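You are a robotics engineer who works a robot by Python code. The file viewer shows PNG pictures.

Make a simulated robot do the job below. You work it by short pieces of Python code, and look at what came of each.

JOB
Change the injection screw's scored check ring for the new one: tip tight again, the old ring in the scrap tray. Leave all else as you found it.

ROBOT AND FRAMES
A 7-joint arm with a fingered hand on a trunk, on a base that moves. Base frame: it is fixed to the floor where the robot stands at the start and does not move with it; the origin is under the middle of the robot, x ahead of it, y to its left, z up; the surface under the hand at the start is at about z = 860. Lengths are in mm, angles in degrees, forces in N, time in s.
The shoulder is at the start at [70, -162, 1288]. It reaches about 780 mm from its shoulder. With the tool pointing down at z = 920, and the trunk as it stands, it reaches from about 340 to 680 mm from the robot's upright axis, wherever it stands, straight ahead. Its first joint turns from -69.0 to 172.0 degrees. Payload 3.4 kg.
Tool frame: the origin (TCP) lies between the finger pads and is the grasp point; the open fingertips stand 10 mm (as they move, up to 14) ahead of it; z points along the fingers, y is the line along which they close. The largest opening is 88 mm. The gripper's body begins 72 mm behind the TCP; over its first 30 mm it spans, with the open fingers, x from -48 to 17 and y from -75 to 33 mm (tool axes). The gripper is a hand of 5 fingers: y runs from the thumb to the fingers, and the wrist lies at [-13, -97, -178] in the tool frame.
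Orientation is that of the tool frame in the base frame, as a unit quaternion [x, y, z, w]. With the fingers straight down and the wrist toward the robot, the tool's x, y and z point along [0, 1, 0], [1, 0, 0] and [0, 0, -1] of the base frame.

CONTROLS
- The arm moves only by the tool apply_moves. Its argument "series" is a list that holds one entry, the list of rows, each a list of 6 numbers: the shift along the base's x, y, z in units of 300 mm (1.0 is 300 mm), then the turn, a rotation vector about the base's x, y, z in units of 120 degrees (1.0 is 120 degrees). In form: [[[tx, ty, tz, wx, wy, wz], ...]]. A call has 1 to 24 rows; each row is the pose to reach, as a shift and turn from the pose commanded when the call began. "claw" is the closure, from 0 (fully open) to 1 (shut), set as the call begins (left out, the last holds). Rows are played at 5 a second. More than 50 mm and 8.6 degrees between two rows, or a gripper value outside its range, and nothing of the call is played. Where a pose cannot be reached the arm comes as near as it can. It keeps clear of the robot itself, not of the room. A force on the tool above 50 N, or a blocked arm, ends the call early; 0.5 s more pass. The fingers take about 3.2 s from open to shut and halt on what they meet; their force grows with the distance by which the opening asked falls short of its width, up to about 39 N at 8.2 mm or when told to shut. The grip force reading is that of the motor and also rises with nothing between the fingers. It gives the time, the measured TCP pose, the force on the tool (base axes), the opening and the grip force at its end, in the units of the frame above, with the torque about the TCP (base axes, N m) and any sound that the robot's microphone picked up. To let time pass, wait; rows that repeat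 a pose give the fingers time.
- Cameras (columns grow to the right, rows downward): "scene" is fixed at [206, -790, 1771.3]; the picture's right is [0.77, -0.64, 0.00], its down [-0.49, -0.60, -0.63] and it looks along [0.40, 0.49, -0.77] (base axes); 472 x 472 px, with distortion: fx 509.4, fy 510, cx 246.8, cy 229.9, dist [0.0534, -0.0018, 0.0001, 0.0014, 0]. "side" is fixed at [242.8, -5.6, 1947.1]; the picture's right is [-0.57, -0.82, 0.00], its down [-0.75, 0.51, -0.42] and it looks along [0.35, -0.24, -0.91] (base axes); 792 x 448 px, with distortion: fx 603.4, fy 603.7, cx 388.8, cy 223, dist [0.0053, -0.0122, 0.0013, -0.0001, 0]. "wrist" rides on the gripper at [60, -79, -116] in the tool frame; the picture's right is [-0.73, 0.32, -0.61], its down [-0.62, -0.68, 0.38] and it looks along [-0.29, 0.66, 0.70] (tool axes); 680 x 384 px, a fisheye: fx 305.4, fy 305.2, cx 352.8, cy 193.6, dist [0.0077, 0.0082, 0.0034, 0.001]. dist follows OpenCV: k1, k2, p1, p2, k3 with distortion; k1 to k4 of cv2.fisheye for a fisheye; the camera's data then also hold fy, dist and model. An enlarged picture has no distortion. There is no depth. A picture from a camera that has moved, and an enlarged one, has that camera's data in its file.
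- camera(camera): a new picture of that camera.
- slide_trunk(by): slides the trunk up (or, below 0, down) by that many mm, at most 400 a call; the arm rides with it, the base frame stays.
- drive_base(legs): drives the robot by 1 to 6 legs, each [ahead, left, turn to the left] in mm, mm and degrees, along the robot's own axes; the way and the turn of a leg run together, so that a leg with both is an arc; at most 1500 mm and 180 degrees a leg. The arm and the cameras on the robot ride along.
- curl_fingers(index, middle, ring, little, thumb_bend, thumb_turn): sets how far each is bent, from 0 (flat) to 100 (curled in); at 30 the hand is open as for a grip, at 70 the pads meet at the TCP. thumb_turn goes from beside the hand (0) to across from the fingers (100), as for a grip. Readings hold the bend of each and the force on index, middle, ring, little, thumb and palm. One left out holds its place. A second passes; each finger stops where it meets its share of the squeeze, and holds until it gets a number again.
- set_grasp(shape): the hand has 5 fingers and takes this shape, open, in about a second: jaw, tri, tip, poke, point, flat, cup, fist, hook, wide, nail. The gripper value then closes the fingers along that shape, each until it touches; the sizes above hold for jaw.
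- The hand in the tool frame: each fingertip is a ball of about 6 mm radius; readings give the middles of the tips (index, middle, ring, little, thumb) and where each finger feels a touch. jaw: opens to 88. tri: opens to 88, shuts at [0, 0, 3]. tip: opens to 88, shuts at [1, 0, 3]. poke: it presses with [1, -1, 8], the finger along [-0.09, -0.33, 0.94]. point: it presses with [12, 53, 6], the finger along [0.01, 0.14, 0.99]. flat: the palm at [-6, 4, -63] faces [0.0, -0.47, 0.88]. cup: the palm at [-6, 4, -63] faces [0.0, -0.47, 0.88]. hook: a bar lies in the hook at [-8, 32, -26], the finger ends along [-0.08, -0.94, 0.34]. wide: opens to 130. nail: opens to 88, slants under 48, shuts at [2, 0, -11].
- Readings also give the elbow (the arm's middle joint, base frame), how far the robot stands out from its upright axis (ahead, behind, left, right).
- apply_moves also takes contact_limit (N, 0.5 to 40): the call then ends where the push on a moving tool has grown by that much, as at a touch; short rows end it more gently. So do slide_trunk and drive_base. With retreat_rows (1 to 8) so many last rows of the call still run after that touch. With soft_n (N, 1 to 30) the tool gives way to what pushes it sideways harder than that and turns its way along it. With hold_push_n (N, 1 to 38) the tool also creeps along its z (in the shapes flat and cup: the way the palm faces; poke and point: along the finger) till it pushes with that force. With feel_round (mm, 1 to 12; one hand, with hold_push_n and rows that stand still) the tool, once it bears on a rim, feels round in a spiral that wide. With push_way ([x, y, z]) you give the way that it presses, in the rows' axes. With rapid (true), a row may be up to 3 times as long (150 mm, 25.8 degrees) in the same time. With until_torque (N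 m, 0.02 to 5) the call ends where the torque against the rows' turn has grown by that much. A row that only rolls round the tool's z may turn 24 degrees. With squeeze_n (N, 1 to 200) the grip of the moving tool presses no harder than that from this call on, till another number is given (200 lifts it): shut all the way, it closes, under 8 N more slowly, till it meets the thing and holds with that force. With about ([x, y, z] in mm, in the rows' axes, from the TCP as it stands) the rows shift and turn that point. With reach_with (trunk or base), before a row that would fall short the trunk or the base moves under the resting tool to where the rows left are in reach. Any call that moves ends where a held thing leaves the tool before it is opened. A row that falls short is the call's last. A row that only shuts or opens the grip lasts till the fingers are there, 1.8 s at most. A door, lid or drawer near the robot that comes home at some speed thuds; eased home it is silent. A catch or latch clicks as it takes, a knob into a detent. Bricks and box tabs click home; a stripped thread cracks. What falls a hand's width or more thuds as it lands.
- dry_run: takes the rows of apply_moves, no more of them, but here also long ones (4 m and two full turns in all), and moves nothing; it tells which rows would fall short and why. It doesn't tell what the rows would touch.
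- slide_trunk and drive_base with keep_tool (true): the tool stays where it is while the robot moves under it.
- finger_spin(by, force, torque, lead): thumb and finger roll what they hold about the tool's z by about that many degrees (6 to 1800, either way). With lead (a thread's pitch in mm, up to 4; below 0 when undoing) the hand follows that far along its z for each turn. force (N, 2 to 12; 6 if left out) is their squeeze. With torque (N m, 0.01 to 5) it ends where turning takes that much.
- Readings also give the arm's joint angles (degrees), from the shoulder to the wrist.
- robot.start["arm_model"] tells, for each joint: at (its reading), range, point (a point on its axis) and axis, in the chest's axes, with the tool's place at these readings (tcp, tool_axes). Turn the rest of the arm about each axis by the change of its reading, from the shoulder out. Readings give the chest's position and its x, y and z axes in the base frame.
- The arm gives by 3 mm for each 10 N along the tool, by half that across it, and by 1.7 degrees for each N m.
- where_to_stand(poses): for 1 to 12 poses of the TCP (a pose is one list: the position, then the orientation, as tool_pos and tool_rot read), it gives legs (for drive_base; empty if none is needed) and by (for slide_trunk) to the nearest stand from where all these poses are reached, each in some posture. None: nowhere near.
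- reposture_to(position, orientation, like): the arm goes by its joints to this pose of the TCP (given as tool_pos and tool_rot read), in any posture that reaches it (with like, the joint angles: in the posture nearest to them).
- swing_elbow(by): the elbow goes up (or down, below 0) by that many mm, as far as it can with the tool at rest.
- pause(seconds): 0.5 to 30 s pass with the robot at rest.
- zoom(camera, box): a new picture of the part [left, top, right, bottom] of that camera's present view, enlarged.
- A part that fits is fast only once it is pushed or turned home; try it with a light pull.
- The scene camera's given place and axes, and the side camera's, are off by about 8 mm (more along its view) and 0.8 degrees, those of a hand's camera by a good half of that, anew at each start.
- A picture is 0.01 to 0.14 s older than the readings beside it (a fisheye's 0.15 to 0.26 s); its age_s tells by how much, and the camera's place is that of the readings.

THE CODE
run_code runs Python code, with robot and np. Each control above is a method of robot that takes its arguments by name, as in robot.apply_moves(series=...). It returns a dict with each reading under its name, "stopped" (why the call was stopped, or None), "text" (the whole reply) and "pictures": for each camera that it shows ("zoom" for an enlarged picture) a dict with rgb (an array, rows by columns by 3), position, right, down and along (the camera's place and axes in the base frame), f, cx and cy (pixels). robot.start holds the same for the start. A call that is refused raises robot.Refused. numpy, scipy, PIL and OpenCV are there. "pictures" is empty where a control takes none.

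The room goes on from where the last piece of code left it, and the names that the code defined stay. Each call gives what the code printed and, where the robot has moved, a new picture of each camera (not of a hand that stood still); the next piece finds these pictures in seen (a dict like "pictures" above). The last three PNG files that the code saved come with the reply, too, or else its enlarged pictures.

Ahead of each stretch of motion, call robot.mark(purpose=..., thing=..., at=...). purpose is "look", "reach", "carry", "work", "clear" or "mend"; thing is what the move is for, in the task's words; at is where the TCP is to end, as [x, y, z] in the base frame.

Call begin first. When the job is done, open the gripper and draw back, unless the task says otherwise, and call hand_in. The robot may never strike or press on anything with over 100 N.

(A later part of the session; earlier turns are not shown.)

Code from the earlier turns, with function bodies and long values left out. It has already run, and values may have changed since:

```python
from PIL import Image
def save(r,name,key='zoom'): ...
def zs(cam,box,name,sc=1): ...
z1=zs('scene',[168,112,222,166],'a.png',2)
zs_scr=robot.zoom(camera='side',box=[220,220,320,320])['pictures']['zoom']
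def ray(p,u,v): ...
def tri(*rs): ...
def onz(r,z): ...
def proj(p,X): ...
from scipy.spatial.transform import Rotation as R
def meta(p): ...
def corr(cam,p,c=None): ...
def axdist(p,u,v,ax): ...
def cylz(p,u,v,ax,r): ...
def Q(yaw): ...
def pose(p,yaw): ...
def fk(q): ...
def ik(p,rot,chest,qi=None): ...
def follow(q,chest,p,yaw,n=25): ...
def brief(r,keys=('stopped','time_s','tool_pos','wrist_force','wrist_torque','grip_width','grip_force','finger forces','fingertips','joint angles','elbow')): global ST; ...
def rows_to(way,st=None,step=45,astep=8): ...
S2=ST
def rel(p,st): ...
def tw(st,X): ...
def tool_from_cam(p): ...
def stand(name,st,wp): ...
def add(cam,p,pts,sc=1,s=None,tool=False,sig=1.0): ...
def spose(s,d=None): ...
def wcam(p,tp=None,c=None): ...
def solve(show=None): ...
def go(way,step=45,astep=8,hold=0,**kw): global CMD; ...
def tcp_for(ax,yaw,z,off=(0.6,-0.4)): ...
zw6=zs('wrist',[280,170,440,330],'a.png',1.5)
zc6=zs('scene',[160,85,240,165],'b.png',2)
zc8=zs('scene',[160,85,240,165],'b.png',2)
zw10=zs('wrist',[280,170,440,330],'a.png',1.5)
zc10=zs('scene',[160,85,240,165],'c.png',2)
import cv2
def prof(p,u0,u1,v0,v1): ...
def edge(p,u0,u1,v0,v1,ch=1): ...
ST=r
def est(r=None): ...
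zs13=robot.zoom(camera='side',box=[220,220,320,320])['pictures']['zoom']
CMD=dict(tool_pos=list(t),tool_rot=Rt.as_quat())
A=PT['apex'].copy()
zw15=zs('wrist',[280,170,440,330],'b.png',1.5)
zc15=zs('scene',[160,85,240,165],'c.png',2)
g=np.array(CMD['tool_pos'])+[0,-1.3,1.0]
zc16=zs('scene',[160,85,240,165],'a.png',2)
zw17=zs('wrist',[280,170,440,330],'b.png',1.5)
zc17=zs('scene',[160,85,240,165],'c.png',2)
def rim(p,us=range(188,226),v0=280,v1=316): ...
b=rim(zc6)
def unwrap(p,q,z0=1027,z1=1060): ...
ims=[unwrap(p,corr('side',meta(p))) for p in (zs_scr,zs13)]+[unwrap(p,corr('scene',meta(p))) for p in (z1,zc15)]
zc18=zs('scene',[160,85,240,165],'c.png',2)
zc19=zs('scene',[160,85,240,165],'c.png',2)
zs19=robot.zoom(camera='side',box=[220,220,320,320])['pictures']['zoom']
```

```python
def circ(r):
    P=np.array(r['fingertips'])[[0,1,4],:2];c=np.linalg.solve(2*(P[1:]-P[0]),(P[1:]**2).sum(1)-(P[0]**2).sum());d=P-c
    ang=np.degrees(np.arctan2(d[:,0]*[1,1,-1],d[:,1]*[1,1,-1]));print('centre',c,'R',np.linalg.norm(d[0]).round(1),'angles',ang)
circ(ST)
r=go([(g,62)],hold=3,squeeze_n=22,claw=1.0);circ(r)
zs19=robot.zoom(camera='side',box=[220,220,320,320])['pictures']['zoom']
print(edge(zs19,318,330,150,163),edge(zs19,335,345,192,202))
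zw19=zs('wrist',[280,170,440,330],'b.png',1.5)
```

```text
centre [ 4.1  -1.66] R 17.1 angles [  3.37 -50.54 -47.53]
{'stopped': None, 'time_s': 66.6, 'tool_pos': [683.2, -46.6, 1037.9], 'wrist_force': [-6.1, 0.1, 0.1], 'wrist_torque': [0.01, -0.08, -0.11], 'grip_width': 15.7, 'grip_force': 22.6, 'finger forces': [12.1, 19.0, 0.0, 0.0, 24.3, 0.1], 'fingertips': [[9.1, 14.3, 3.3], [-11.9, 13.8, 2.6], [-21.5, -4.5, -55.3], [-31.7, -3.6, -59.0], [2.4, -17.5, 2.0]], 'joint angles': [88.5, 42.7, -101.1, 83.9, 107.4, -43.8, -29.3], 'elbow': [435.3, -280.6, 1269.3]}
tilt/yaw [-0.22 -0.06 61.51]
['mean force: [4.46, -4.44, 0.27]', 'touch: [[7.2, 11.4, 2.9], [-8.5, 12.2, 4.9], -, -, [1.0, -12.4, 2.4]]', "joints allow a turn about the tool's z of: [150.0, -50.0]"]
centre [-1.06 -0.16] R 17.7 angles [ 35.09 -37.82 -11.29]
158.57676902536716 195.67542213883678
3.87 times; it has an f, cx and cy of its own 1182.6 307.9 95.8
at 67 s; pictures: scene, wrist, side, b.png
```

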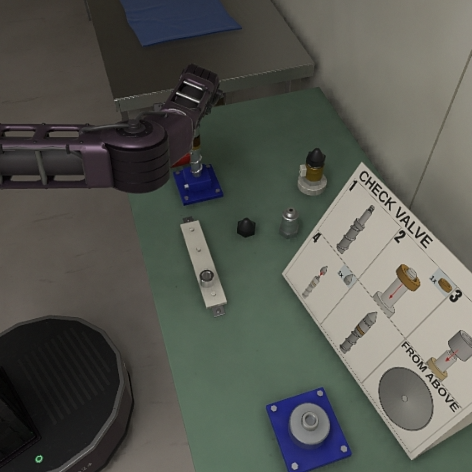

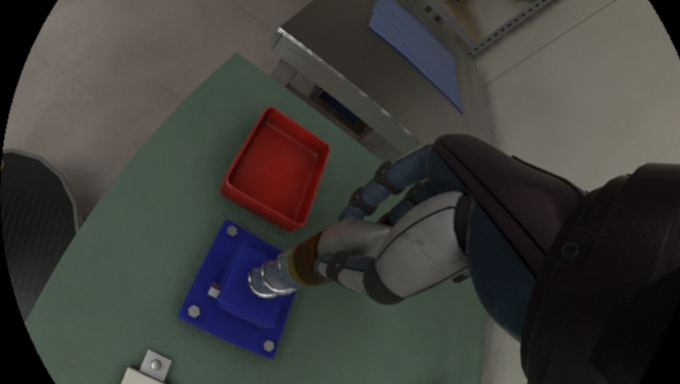

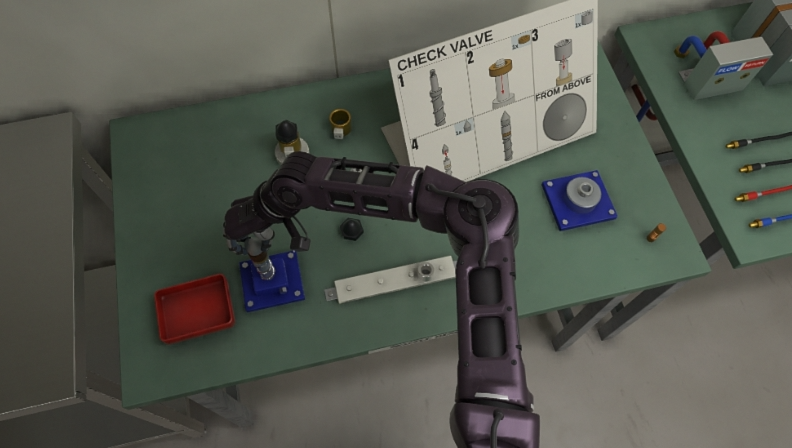

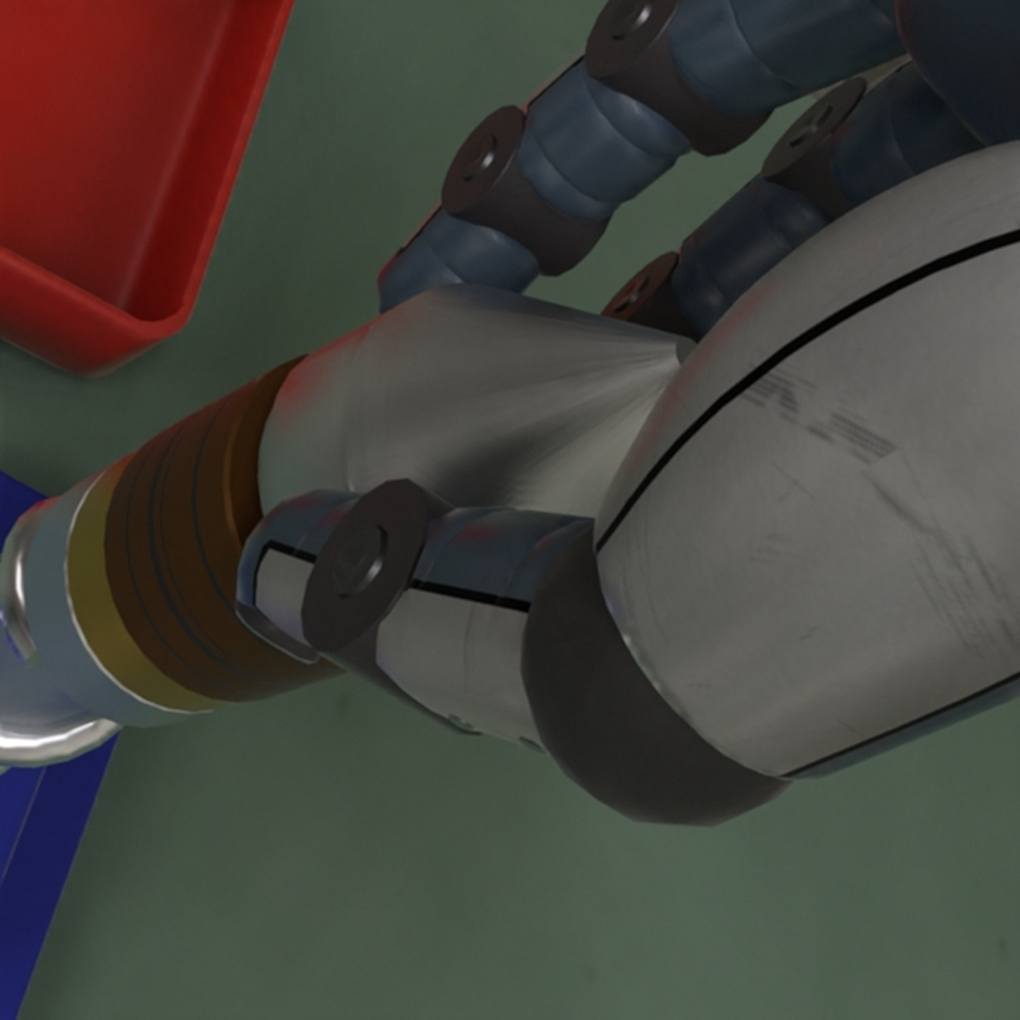

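```python
r=go([(g+[0,0,0.2],87)],astep=5,until_torque=0.6);circ(r)
zs20=robot.zoom(camera='side',box=[220,220,320,320])['pictures']['zoom']
print(edge(zs20,318,330,150,163),edge(zs20,335,345,192,202))
im=np.hstack([p['rgb'][50:220,260:400] for p in (zs13,zs19,zs20)])
Image.fromarray(im).resize((im.shape[1]*4,im.shape[0]*4),Image.BICUBIC).save('a.png')
zw20=zs('wrist',[280,170,440,330],'b.png',1.5)
```

```text
{'stopped': None, 'time_s': 68.5, 'tool_pos': [682.3, -46.6, 1039.4], 'wrist_force': [-5.3, 0.3, 0.1], 'wrist_torque': [0.04, 0.01, -0.02], 'grip_width': 16.0, 'grip_force': 21.8, 'finger forces': [14.7, 13.9, 0.0, 0.0, 21.2, 0.1], 'fingertips': [[8.9, 12.3, 2.6], [-7.6, 15.0, 3.5], [-21.5, -4.5, -55.3], [-31.7, -3.6, -59.0], [-3.9, -17.8, 2.2]], 'joint angles': [82.9, 36.3, -91.1, 67.4, 120.4, -63.9, -65.5], 'elbow': [456.0, -252.6, 1252.1]}
tilt/yaw [-0.11 -0.35 86.91]
['touch: [[6.6, 10.0, 3.4], [-5.9, 12.0, 4.2], -, -, [-3.6, -14.1, 2.1]]', "joints allow a turn about the tool's z of: [40.0, -20.0]"]
centre [-1.74 -0.95] R 17.0 angles [ 38.77 -20.18   7.31]
157.55008488964347 195.6593927893738
3.87 times; it has an f, cx and cy of its own 1182.6 307.9 95.8
at 68 s; pictures: scene, wrist, side, a.png, b.png
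```

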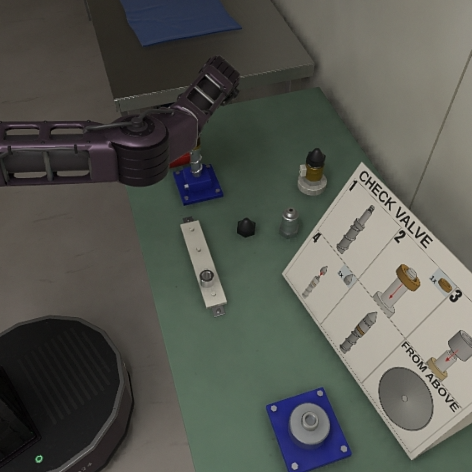

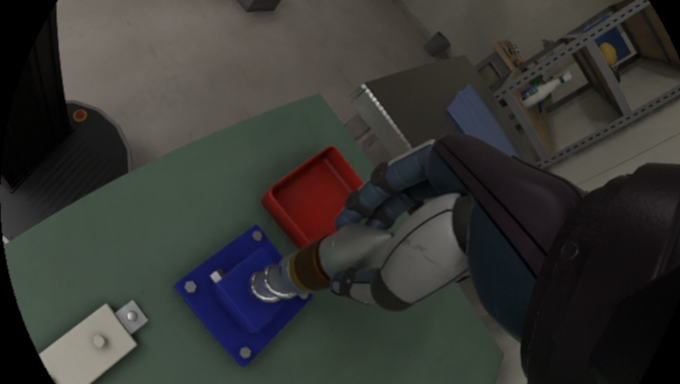

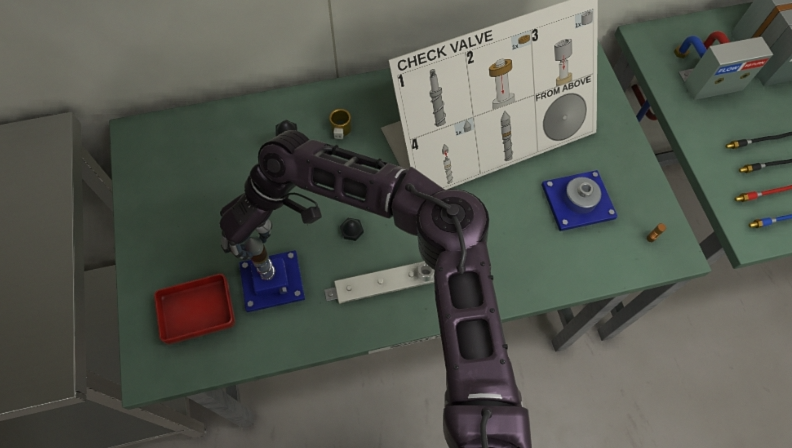

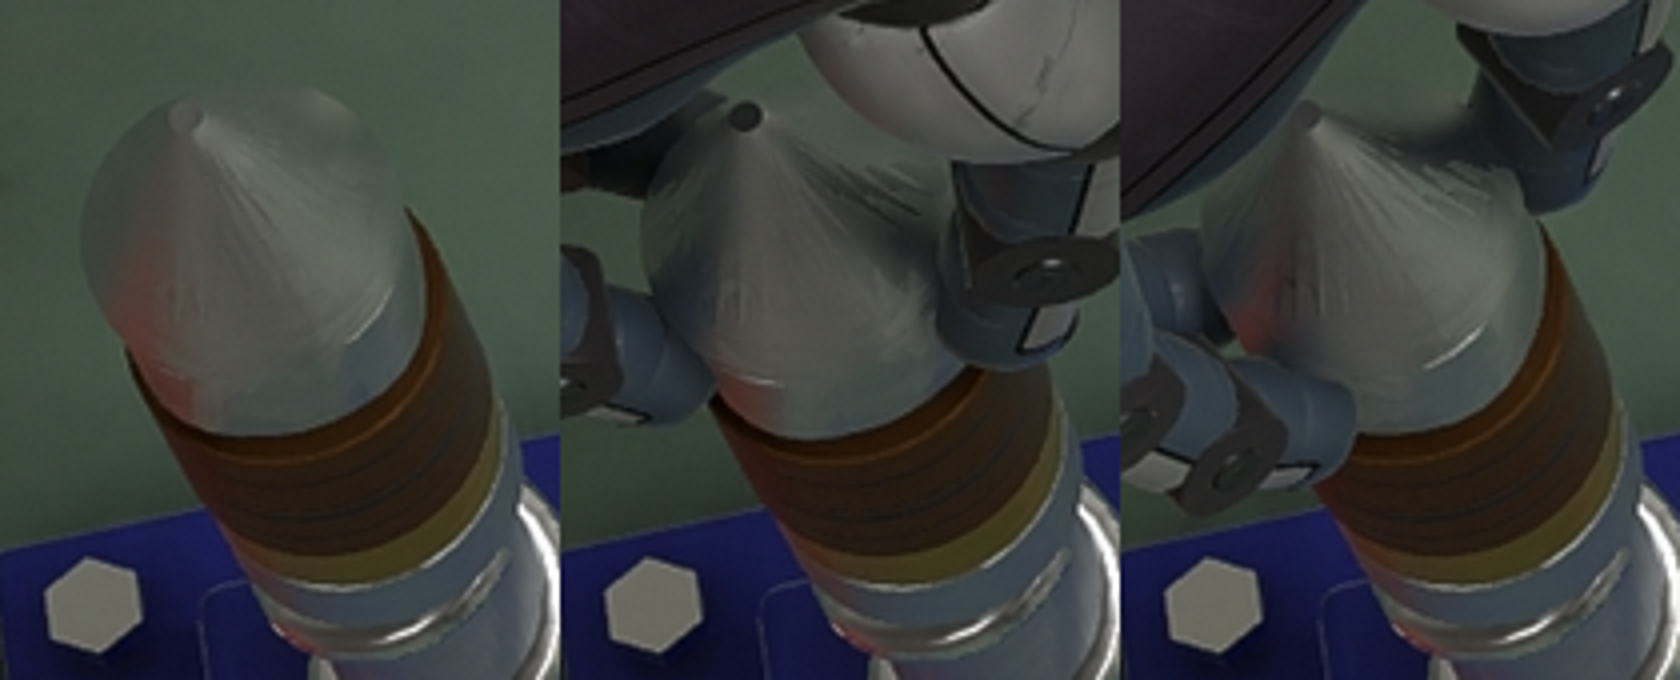

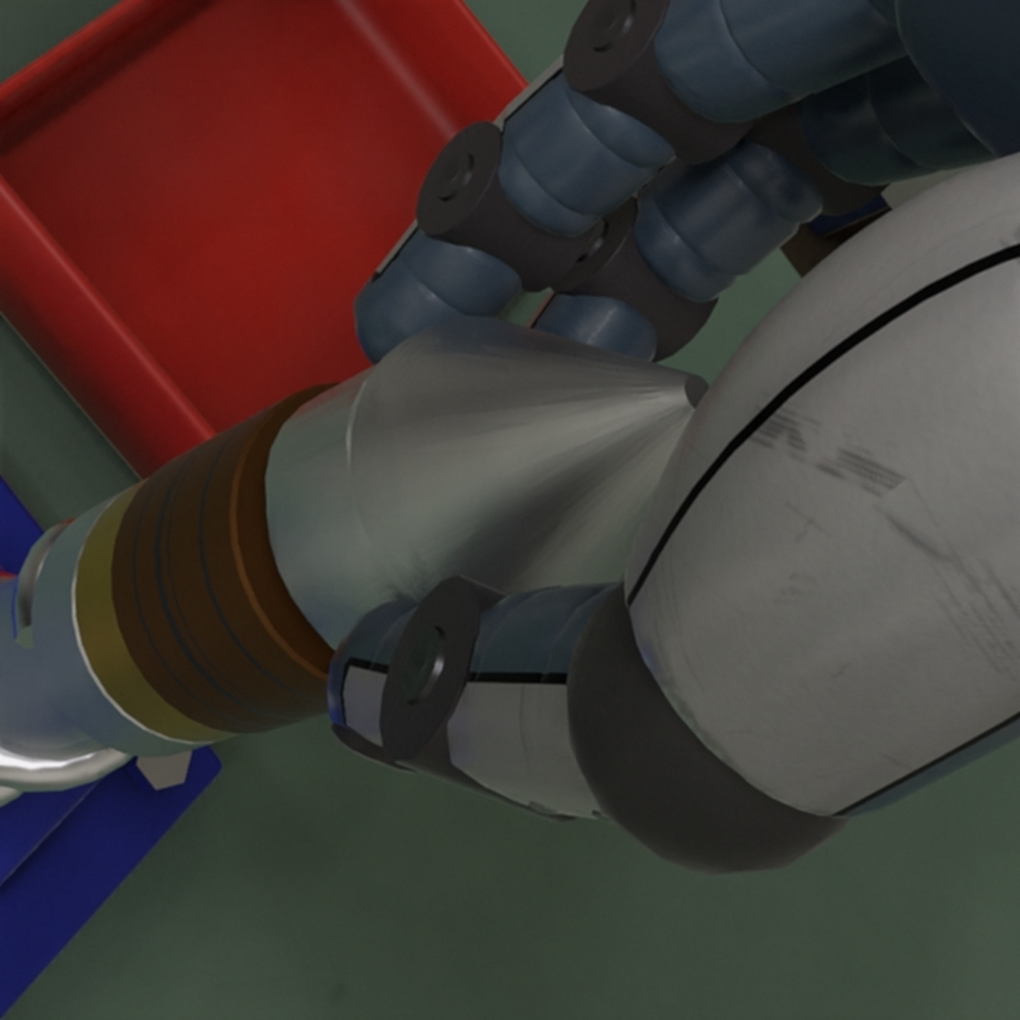

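```python
PXMM=(proj(corr('scene',meta(zc6)),[678,-58,1027])-proj(corr('scene',meta(zc6)),[678,-58,1028]))[1];print(PXMM)
def rise(name=None):
    p=robot.zoom(camera='scene',box=[160,85,240,165])['pictures']['zoom']
    if name: Image.fromarray(p['rgb']).resize((944,944),Image.LANCZOS).save(name)
    d=(b-rim(p,v0=262))/PXMM;print('rise',np.median(d).round(2),d.std().round(2));return float(np.median(d)),p
g0=g+[0.5,0,0]
robot.mark(purpose='work',thing='screw tip',at=[685.6,-46.3,1039])
c=np.array(CMD['tool_pos'])
r=go([(c,87),(g0+[0,0,.4],87),(g0+[0,0,.4],87),(g0+[0,0,.4],-35)],astep=21,claw=0.52)
h,_=rise('a.png')
r=go([(g0+[0,0,.4],-35)],claw=1.0,squeeze_n=12);circ(r)
```

```text
2.069965902771173
{'stopped': None, 'time_s': 73.2, 'tool_pos': [686.2, -44.9, 1040.3], 'wrist_force': [0.5, 1.2, -0.7], 'wrist_torque': [-0.01, -0.01, -0.02], 'grip_width': 42.7, 'grip_force': 0.0, 'finger forces': [0.0, 0.0, 0.0, 0.1, 0.1, 0.0], 'fingertips': [[6.8, 27.1, 4.3], [-7.7, 26.6, 3.1], [-21.0, -6.6, -46.2], [-31.5, -5.9, -51.8], [-0.5, -28.2, 2.3]], 'joint angles': [99.3, 26.6, -116.4, 96.1, 59.6, -78.6, 112.7], 'elbow': [474.7, -208.0, 1317.6]}
tilt/yaw [ -0.15   0.21 -35.33]
["joints allow a turn about the tool's z of: [50.0, -70.0]"]
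rise 0.35 2.2
{'stopped': None, 'time_s': 75.8, 'tool_pos': [686.3, -45.2, 1040.2], 'wrist_force': [0.5, 1.1, -0.2], 'wrist_torque': [0.01, 0.0, 0.0], 'grip_width': 21.5, 'grip_force': 9.1, 'finger forces': [3.9, 4.0, 0.0, 0.1, 7.9, 0.0], 'fingertips': [[7.8, 13.8, 2.8], [-6.4, 16.9, 3.4], [-20.6, -5.4, -53.4], [-30.5, -6.0, -58.8], [0.5, -19.1, 2.0]], 'joint angles': [99.3, 26.8, -116.4, 96.3, 59.5, -78.5, 112.7], 'elbow': [477.2, -212.7, 1320.2]}
tilt/yaw [ -0.15   0.21 -35.23]
['mean force: [0.61, -0.1, -0.08]', 'touch: [[6.3, 11.1, 2.5], [-5.6, 12.9, 3.5], -, -, [-0.2, -14.6, 2.1]]', "joints allow a turn about the tool's z of: [50.0, -70.0]"]
centre [-2.89 -1.09] R 18.3 angles [ 35.68 -11.05 -10.65]
at 76 s; pictures: scene, wrist, side, a.png
```

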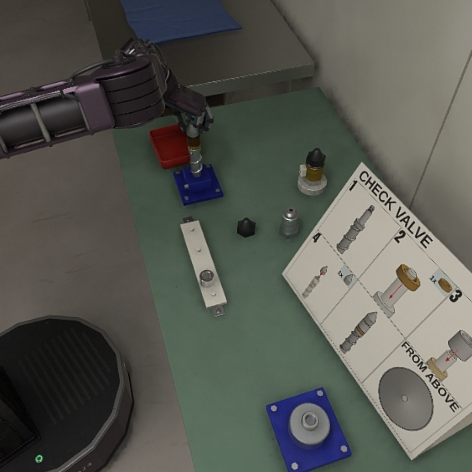

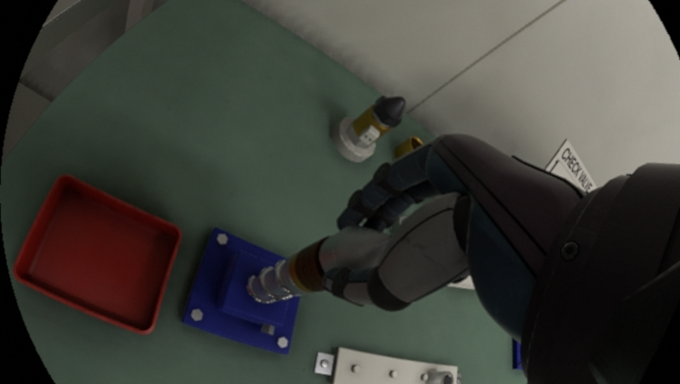

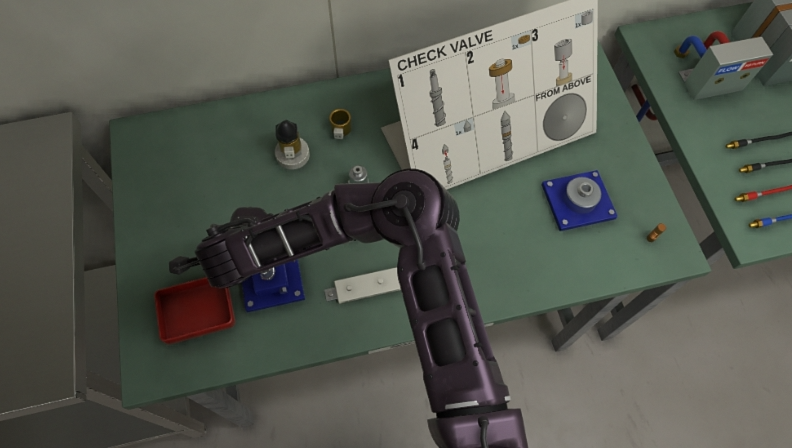

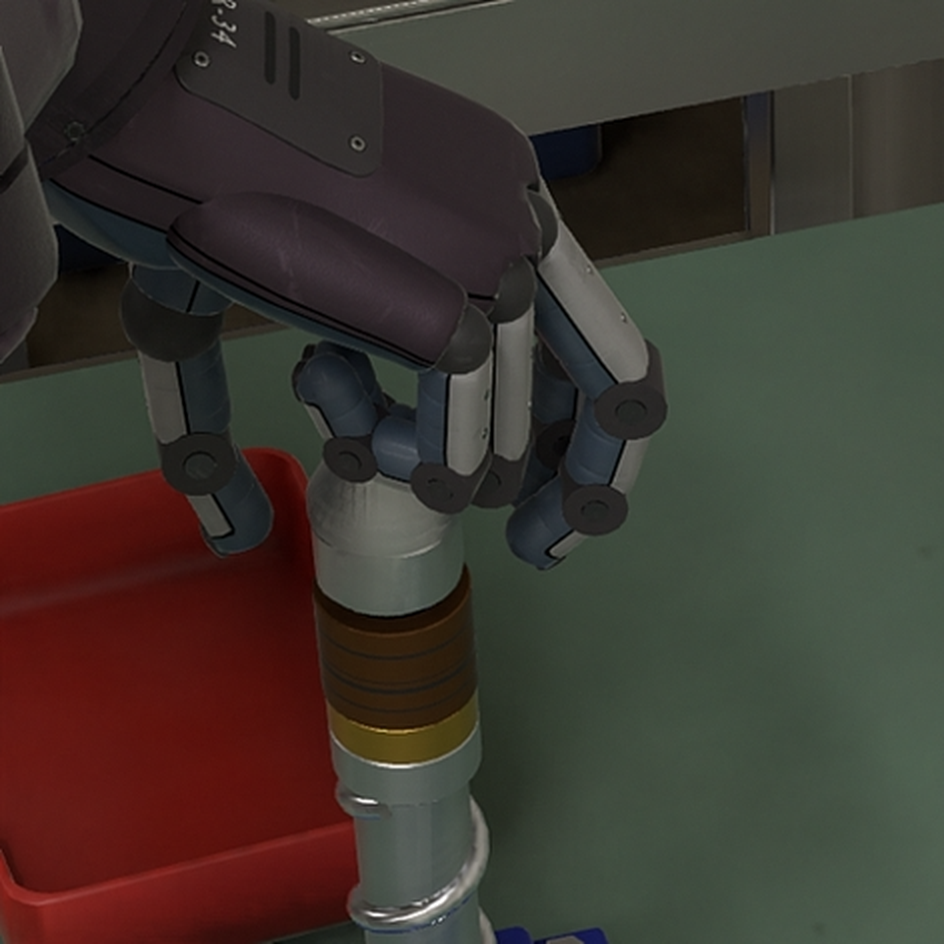

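```python
def short(r):
    print(r['time_s'],r['stopped'],'pos',r['tool_pos'],'F',r.get('mean force',r['wrist_force']),'T',r['wrist_torque'],'w',r['grip_width'],'ff',r['finger forces'],[l for l in r['text'].split('\n') if 'sound' in l or 'heard' in l])
_brief=brief
def brief(r,keys=None):
    global ST
    ST=r;short(r)
def go(way,step=45,astep=8,hold=0,**kw):
    global CMD
    rw=rows_to(way,CMD,step,astep);rw+=[rw[-1]]*hold
    r=robot.apply_moves(series=[rw],**kw)
    p,rt=way[-1];rt=Q(rt) if np.isscalar(rt) else rt
    CMD=dict(tool_pos=list(map(float,p)),tool_rot=rt.as_quat())
    if r['stopped'] or 'hold_push_n' in kw or 'soft_n' in kw: CMD=dict(tool_pos=r['tool_pos'],tool_rot=r['tool_rot'])
    brief(r)
    extra=[l for l in r['text'].split('\n') if l.split(':')[0] not in S2 and l.split(':')[0] not in('touch','mean force') and not l.startswith('joints allow')]
    if extra: print(extra)
    return r
g1=g0+[-1.3,-1.0,0]
try:
    r=go([(g1+[0,0,2.0],85)],astep=15,hold=2)
except robot.Refused as e:
    print('refused',e)
    r=go([(g1+[0,0,0.8],-27),(g1+[0,0,0.8],77),(g1+[0,0,2.0],85)],astep=15,hold=2)
circ(r)
```

```text
78.1 None pos [682.9, -46.7, 1040.5] F [-4.19, 2.91, -0.93] T [0.0, -0.01, -0.04] w 21.4 ff [5.9, 6.4, 0.0, 0.0, 9.4, 0.1] []
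centre [-1.53 -0.42] R 18.0 angles [ 31.62 -15.69  -6.49]
at 78 s; pictures: scene, wrist, side
```

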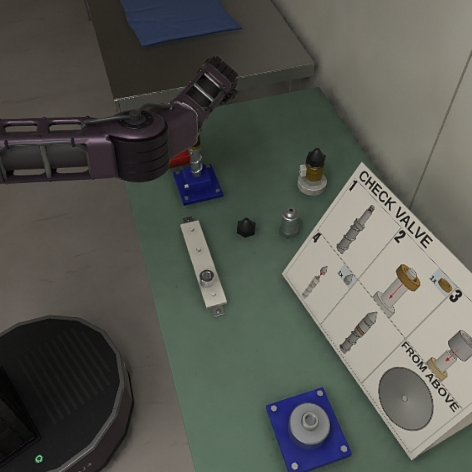

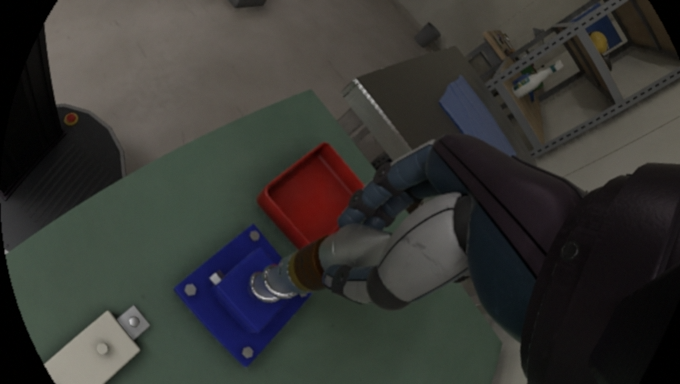

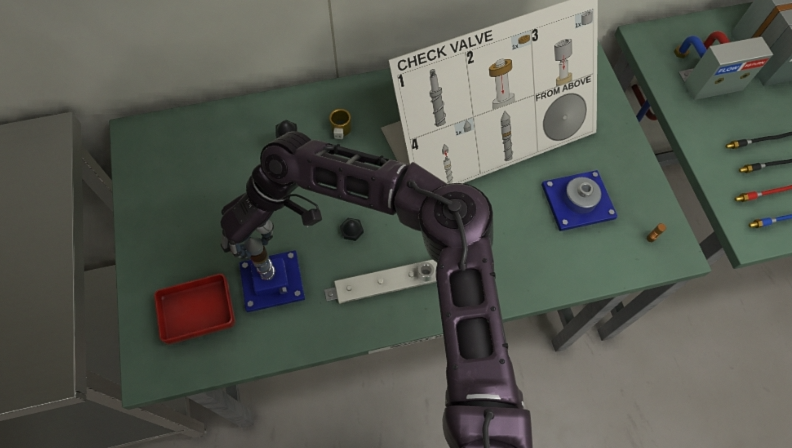

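```python
def stroke_off(hexp,y0=-35,y1=85):
    c=np.array(CMD['tool_pos']);yc=(R.from_quat(CMD['tool_rot'])*Q(0).inv()).as_euler('xyz',degrees=True)[2]
    p=g1+[0,0,hexp-0.3]
    go([(p,yc),(p,yc),(p,y0)],astep=20,claw=0.54)
    h,_=rise()
    p=g1+[0,0,h-0.3]
    r=go([(p,y0)],claw=1.0,squeeze_n=12);circ(r)
    r=go([(p+[0,0,0.7],y1-30),(p+[0,0,3.7],y1)],astep=15,hold=2);circ(r)
    return h,r
h=0.35
for i in range(2):
    h,r=stroke_off(h+0.65)
    if r['stopped'] or r['mean force'][2]>-2: break
```

```text
80.5 None pos [683.8, -48.0, 1041.0] F [0.2, -0.9, -0.1] T [-0.01, 0.01, 0.0] w 41.6 ff [0.0, 0.0, 0.0, 0.0, 0.1, 0.0] []
rise 0.87 0.08
82.2 None pos [683.7, -47.7, 1040.5] F [0.0, 0.0, 0.1] T [-0.02, -0.05, -0.03] w 23.5 ff [4.5, 3.8, 0.1, 0.1, 7.8, 0.0] []
centre [0.7  0.21] R 17.5 angles [ 20.71 -27.16   2.62]
84.6 None pos [684.9, -47.0, 1041.2] F [0.78, -0.84, -5.12] T [0.02, 0.02, 0.0] w 21.6 ff [5.1, 5.4, 0.0, 0.0, 10.1, 0.0] []
centre [0.7  0.21] R 17.5 angles [ 20.71 -27.16   2.62]
87.0 None pos [683.8, -46.8, 1042.0] F [0.3, -0.2, -0.3] T [0.03, 0.02, -0.03] w 40.5 ff [0.1, 0.1, 0.0, 0.0, 0.0, 0.0] []
rise 1.59 5.64
88.5 None pos [683.8, -47.6, 1039.8] F [1.2, -0.8, 0.0] T [0.0, -0.01, -0.01] w 23.0 ff [5.0, 3.5, 0.0, 0.0, 7.2, 0.1] []
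centre [ 0.85 -0.04] R 17.4 angles [ 20.74 -26.51  -1.48]
90.9 None pos [683.0, -46.6, 1041.8] F [1.31, 2.44, -5.46] T [0.02, -0.02, -0.02] w 21.0 ff [6.1, 6.3, 0.0, 0.1, 9.0, 0.1] []
centre [-0.68  0.16] R 18.1 angles [ 28.02 -21.15  -0.26]
at 91 s; pictures: scene, wrist, side, 112_zoom.png, 116_zoom.png
```

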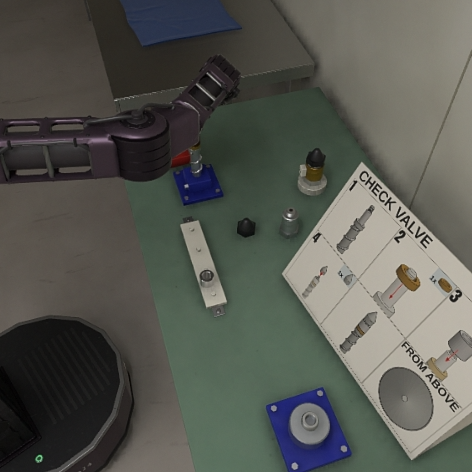

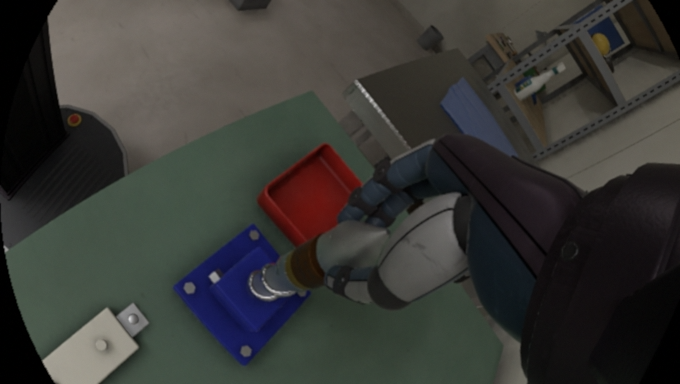

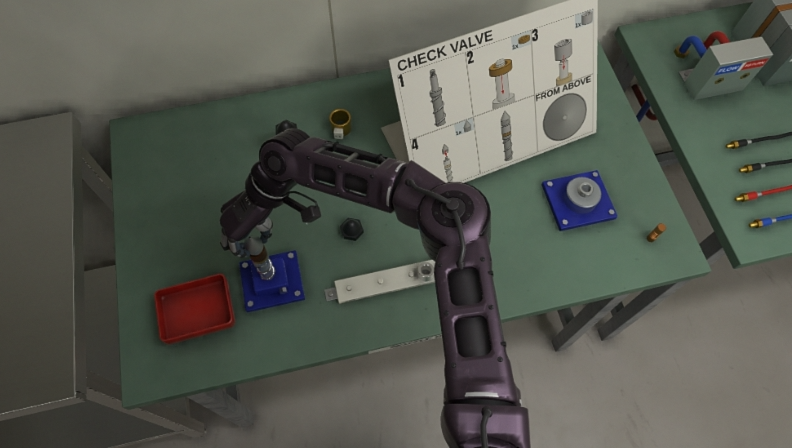

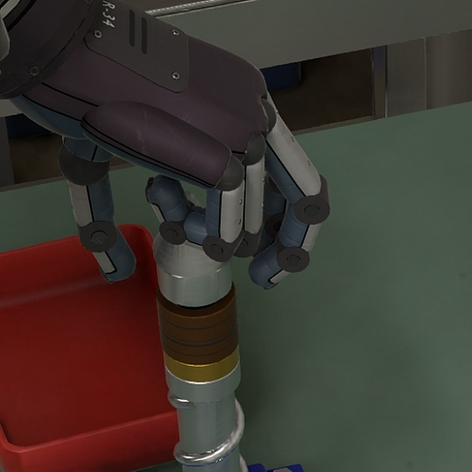

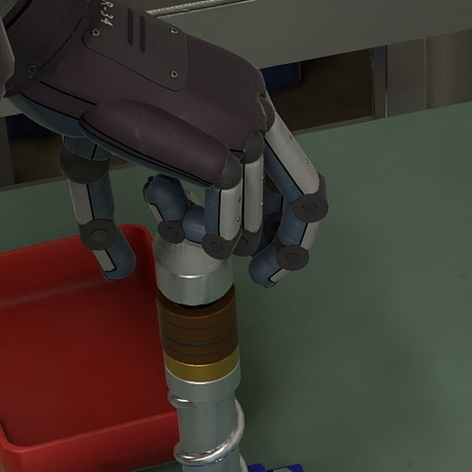

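```python
def rise(hexp,name=None,win=4):
    p=robot.zoom(camera='scene',box=[160,85,240,165])['pictures']['zoom']
    if name: Image.fromarray(p['rgb']).resize((944,944),Image.LANCZOS).save(name)
    d=[]
    for i,u in enumerate(range(188,226)):
        v=int(round(b[i]-hexp*PXMM));d.append((b[i]-rim(p,[u],v-win,v+win+2)[0])/PXMM)
    d=np.array(d);print('rise',np.nanmedian(d).round(2),np.nanstd(d).round(2));return float(np.nanmedian(d)),p
def stroke_off(hexp,y0=-35,y1=85):
    yc=(R.from_quat(CMD['tool_rot'])*Q(0).inv()).as_euler('xyz',degrees=True)[2]
    p=g1+[0,0,hexp-0.8]
    go([(p,yc),(p,yc),(p,y0)],astep=20,claw=0.54)
    h,_=rise(hexp,'a.png')
    r=go([(p,y0)],claw=1.0,squeeze_n=12);circ(r)
    r=go([(p+[0,0,0.7],y1-30),(p+[0,0,3.5],y1)],astep=15,hold=2)
    return h,r
for i in range(4):
    hp=h;h,r=stroke_off(h+0.58)
    if r['stopped'] or r['mean force'][2]>-2.2 or h-hp<0.25: break
```

```text
93.3 None pos [684.0, -46.0, 1043.5] F [0.0, 0.5, 0.6] T [0.02, 0.01, 0.01] w 40.7 ff [0.0, 0.1, 0.1, 0.1, 0.1, 0.0] []
rise 2.15 0.15
95.0 None pos [683.7, -46.4, 1043.3] F [-0.08, -0.13, 0.12] T [0.0, -0.02, 0.01] w 22.3 ff [5.8, 5.8, 0.1, 0.1, 11.1, 0.0] []
centre [-0.48  0.26] R 18.1 angles [ 29.45 -22.16  -1.85]
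97.6 None pos [685.0, -48.3, 1042.6] F [2.36, 1.2, -4.1] T [0.03, 0.01, -0.01] w 22.0 ff [5.3, 6.1, 0.0, 0.0, 10.6, 0.1] []
100.0 None pos [685.3, -48.3, 1042.3] F [0.2, -0.6, -0.8] T [0.02, -0.02, -0.02] w 40.8 ff [0.0, 0.1, 0.0, 0.0, 0.0, 0.0] []
rise 2.7 0.09
101.5 None pos [685.2, -48.5, 1042.2] F [0.21, 0.1, 0.23] T [0.02, 0.01, -0.01] w 22.6 ff [5.4, 4.5, 0.0, 0.1, 10.7, 0.1] []
centre [0.72 0.22] R 17.7 angles [ 24.22 -30.54   3.29]
104.1 None pos [684.5, -46.7, 1044.7] F [-0.82, 1.08, -4.42] T [-0.01, 0.02, 0.0] w 21.7 ff [6.3, 5.2, 0.1, 0.0, 9.7, 0.0] []
106.5 None pos [684.5, -46.4, 1041.5] F [0.1, 0.3, -0.1] T [0.01, 0.01, -0.01] w 39.7 ff [0.1, 0.0, 0.1, 0.1, 0.0, 0.0] []
rise 3.33 0.21
108.0 None pos [684.7, -46.6, 1041.4] F [0.87, -0.67, 0.36] T [0.0, 0.01, 0.03] w 22.3 ff [5.7, 3.3, 0.0, 0.1, 6.9, 0.1] []
centre [ 0.55 -1.02] R 18.1 angles [ 22.58 -27.1    3.  ]
110.4 None pos [684.5, -47.0, 1044.6] F [0.66, 2.14, -6.61] T [0.05, 0.0, -0.04] w 21.1 ff [7.1, 5.4, 0.0, 0.1, 9.0, 0.0] []
113.0 None pos [685.2, -48.7, 1043.2] F [-0.6, 0.4, 0.2] T [-0.01, -0.02, -0.02] w 40.9 ff [0.0, 0.0, 0.0, 0.0, 0.0, 0.0] []
rise 3.4 0.46
114.8 None pos [685.2, -48.5, 1043.1] F [0.22, -0.23, 0.24] T [-0.01, 0.0, -0.02] w 21.5 ff [3.9, 4.4, 0.0, 0.0, 7.6, 0.0] []
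centre [ 1.36 -0.67] R 18.5 angles [ 20.76 -26.21   3.59]
117.1 None pos [684.8, -46.3, 1045.1] F [0.0, 2.7, -4.8] T [0.01, 0.02, -0.04] w 19.0 ff [6.3, 8.5, 0.0, 0.0, 9.7, 0.0] []
at 117 s; pictures: scene, wrist, side, a.png
```

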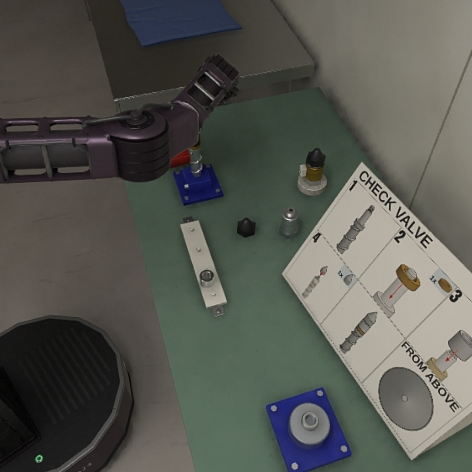

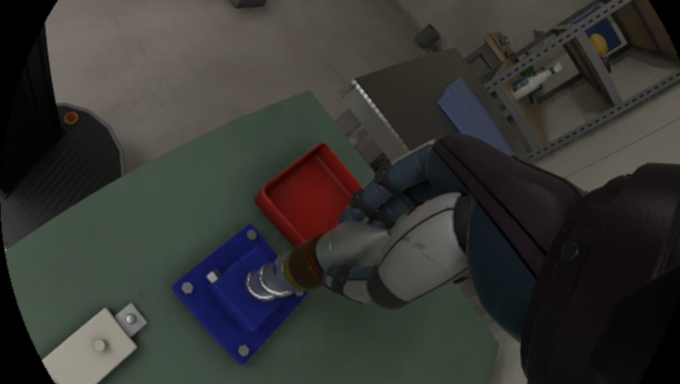

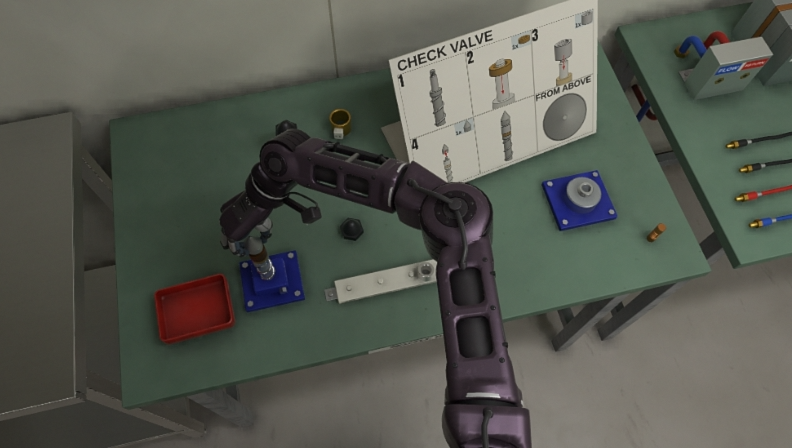

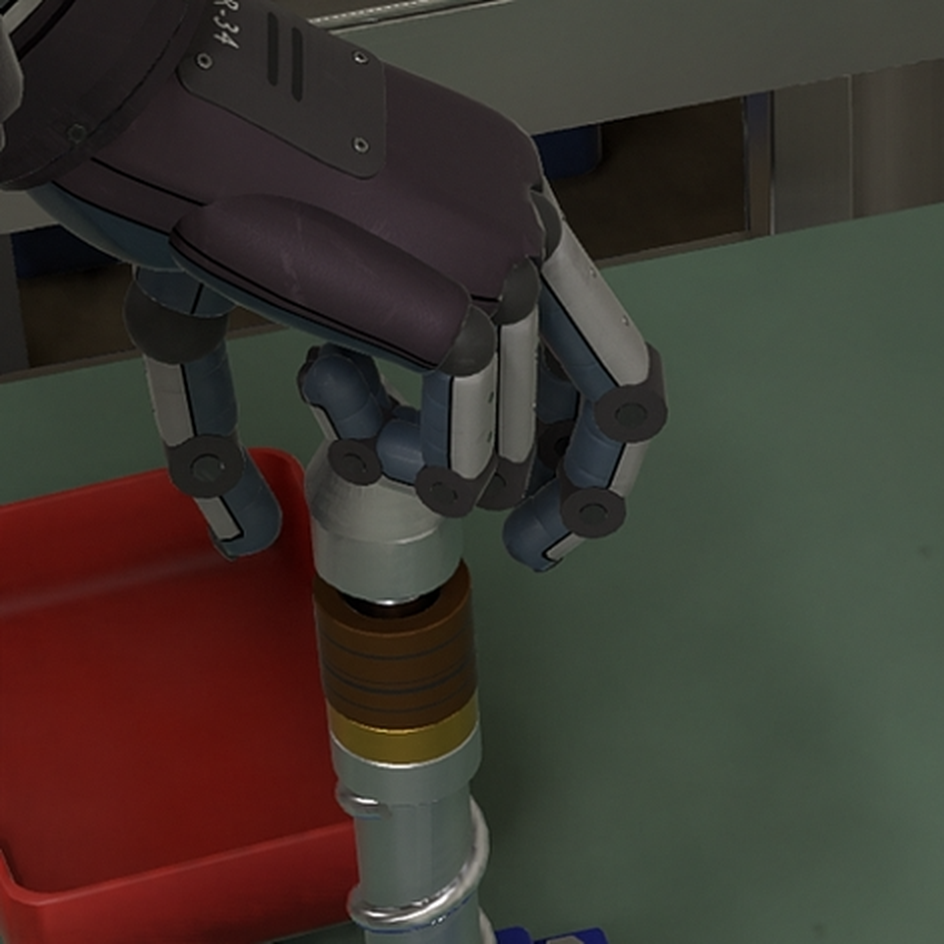

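```python
def rise(hexp,name=None,win=4):
    p=robot.zoom(camera='scene',box=[160,85,240,165])['pictures']['zoom']
    if name: Image.fromarray(p['rgb']).resize((944,944),Image.LANCZOS).save(name)
    d=[]
    for i,u in enumerate(range(188,226)):
        if u<213: continue
        v=int(round(b[i]-hexp*PXMM));d.append((b[i]-rim(p,[u],v-win,v+win+2)[0])/PXMM)
    d=np.array(d);print('rise',np.nanmedian(d).round(2),np.nanstd(d).round(2));return float(np.nanmedian(d)),p
h=3.9;circ(ST)
for i in range(4):
    hp=h;h,r=stroke_off(h+0.58)
    if r['stopped'] or r['mean force'][2]>-2.2 or h-hp<0.25: break
zw21=zs('wrist',[280,170,440,330],'b.png',1.5)
```

```text
centre [ 0.02 -0.29] R 17.6 angles [ 24.07 -25.61  -0.92]
119.5 None pos [684.7, -47.4, 1043.1] F [0.4, -0.1, -0.2] T [-0.03, -0.01, -0.05] w 40.8 ff [0.1, 0.1, 0.0, 0.1, 0.1, 0.0] []
rise 4.58 0.09
121.2 None pos [684.5, -47.4, 1043.2] F [0.26, -0.1, 0.21] T [0.0, -0.02, -0.01] w 22.2 ff [4.1, 4.5, 0.0, 0.0, 8.0, 0.0] []
centre [2.17 0.18] R 18.1 angles [ 16.49 -30.15   8.19]
123.6 None pos [684.6, -46.4, 1045.5] F [0.69, -0.23, -5.04] T [-0.05, 0.01, -0.04] w 19.7 ff [5.3, 5.6, 0.1, 0.0, 10.7, 0.0] []
126.0 None pos [684.3, -47.3, 1046.0] F [0.7, -0.6, -0.2] T [-0.02, 0.0, 0.02] w 39.5 ff [0.0, 0.0, 0.0, 0.1, 0.0, 0.0] []
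rise 5.19 0.24
127.5 None pos [683.9, -47.2, 1045.7] F [-0.05, -0.18, 0.11] T [-0.02, -0.01, -0.03] w 20.8 ff [5.2, 5.0, 0.0, 0.0, 10.9, 0.0] []
centre [-0.17 -0.39] R 17.8 angles [ 26.21 -23.93   2.35]
129.9 None pos [684.9, -47.9, 1045.4] F [1.34, 0.38, -5.24] T [-0.01, 0.04, -0.02] w 20.7 ff [6.2, 6.2, 0.0, 0.1, 10.1, 0.0] []
132.2 None pos [684.3, -48.0, 1045.3] F [-0.5, 0.7, -0.5] T [0.04, 0.02, -0.01] w 40.1 ff [0.0, 0.0, 0.1, 0.0, 0.0, 0.1] []
rise 5.83 0.49
133.8 None pos [684.3, -48.1, 1045.1] F [0.33, -0.38, 0.04] T [-0.02, -0.01, 0.0] w 21.2 ff [4.3, 4.3, 0.0, 0.0, 7.5, 0.1] []
centre [ 1.49 -0.14] R 18.3 angles [ 21.91 -31.67   1.21]
136.4 None pos [684.0, -48.1, 1046.5] F [1.64, -0.29, -2.61] T [-0.01, -0.01, -0.05] w 19.8 ff [5.6, 5.9, 0.1, 0.0, 10.7, 0.0] []
138.8 None pos [683.5, -48.4, 1046.1] F [-0.3, 0.3, -0.8] T [0.0, 0.01, 0.0] w 39.9 ff [0.0, 0.0, 0.0, 0.1, 0.0, 0.0] []
rise 6.36 0.63
140.3 None pos [684.3, -47.5, 1045.5] F [0.71, -0.5, 0.21] T [0.01, -0.04, -0.02] w 21.1 ff [6.5, 5.8, 0.0, 0.0, 10.4, 0.0] []
centre [ 0.39 -0.95] R 17.5 angles [ 24.76 -29.1    1.61]
142.9 None pos [684.8, -46.5, 1047.0] F [-0.29, 2.85, -4.47] T [0.05, 0.0, -0.05] w 19.4 ff [7.1, 7.0, 0.0, 0.0, 10.5, 0.0] []
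3.87 times; it has an f, cx and cy of its own 1182.6 307.9 95.8
at 143 s; pictures: scene, wrist, side, a.png, b.png
```

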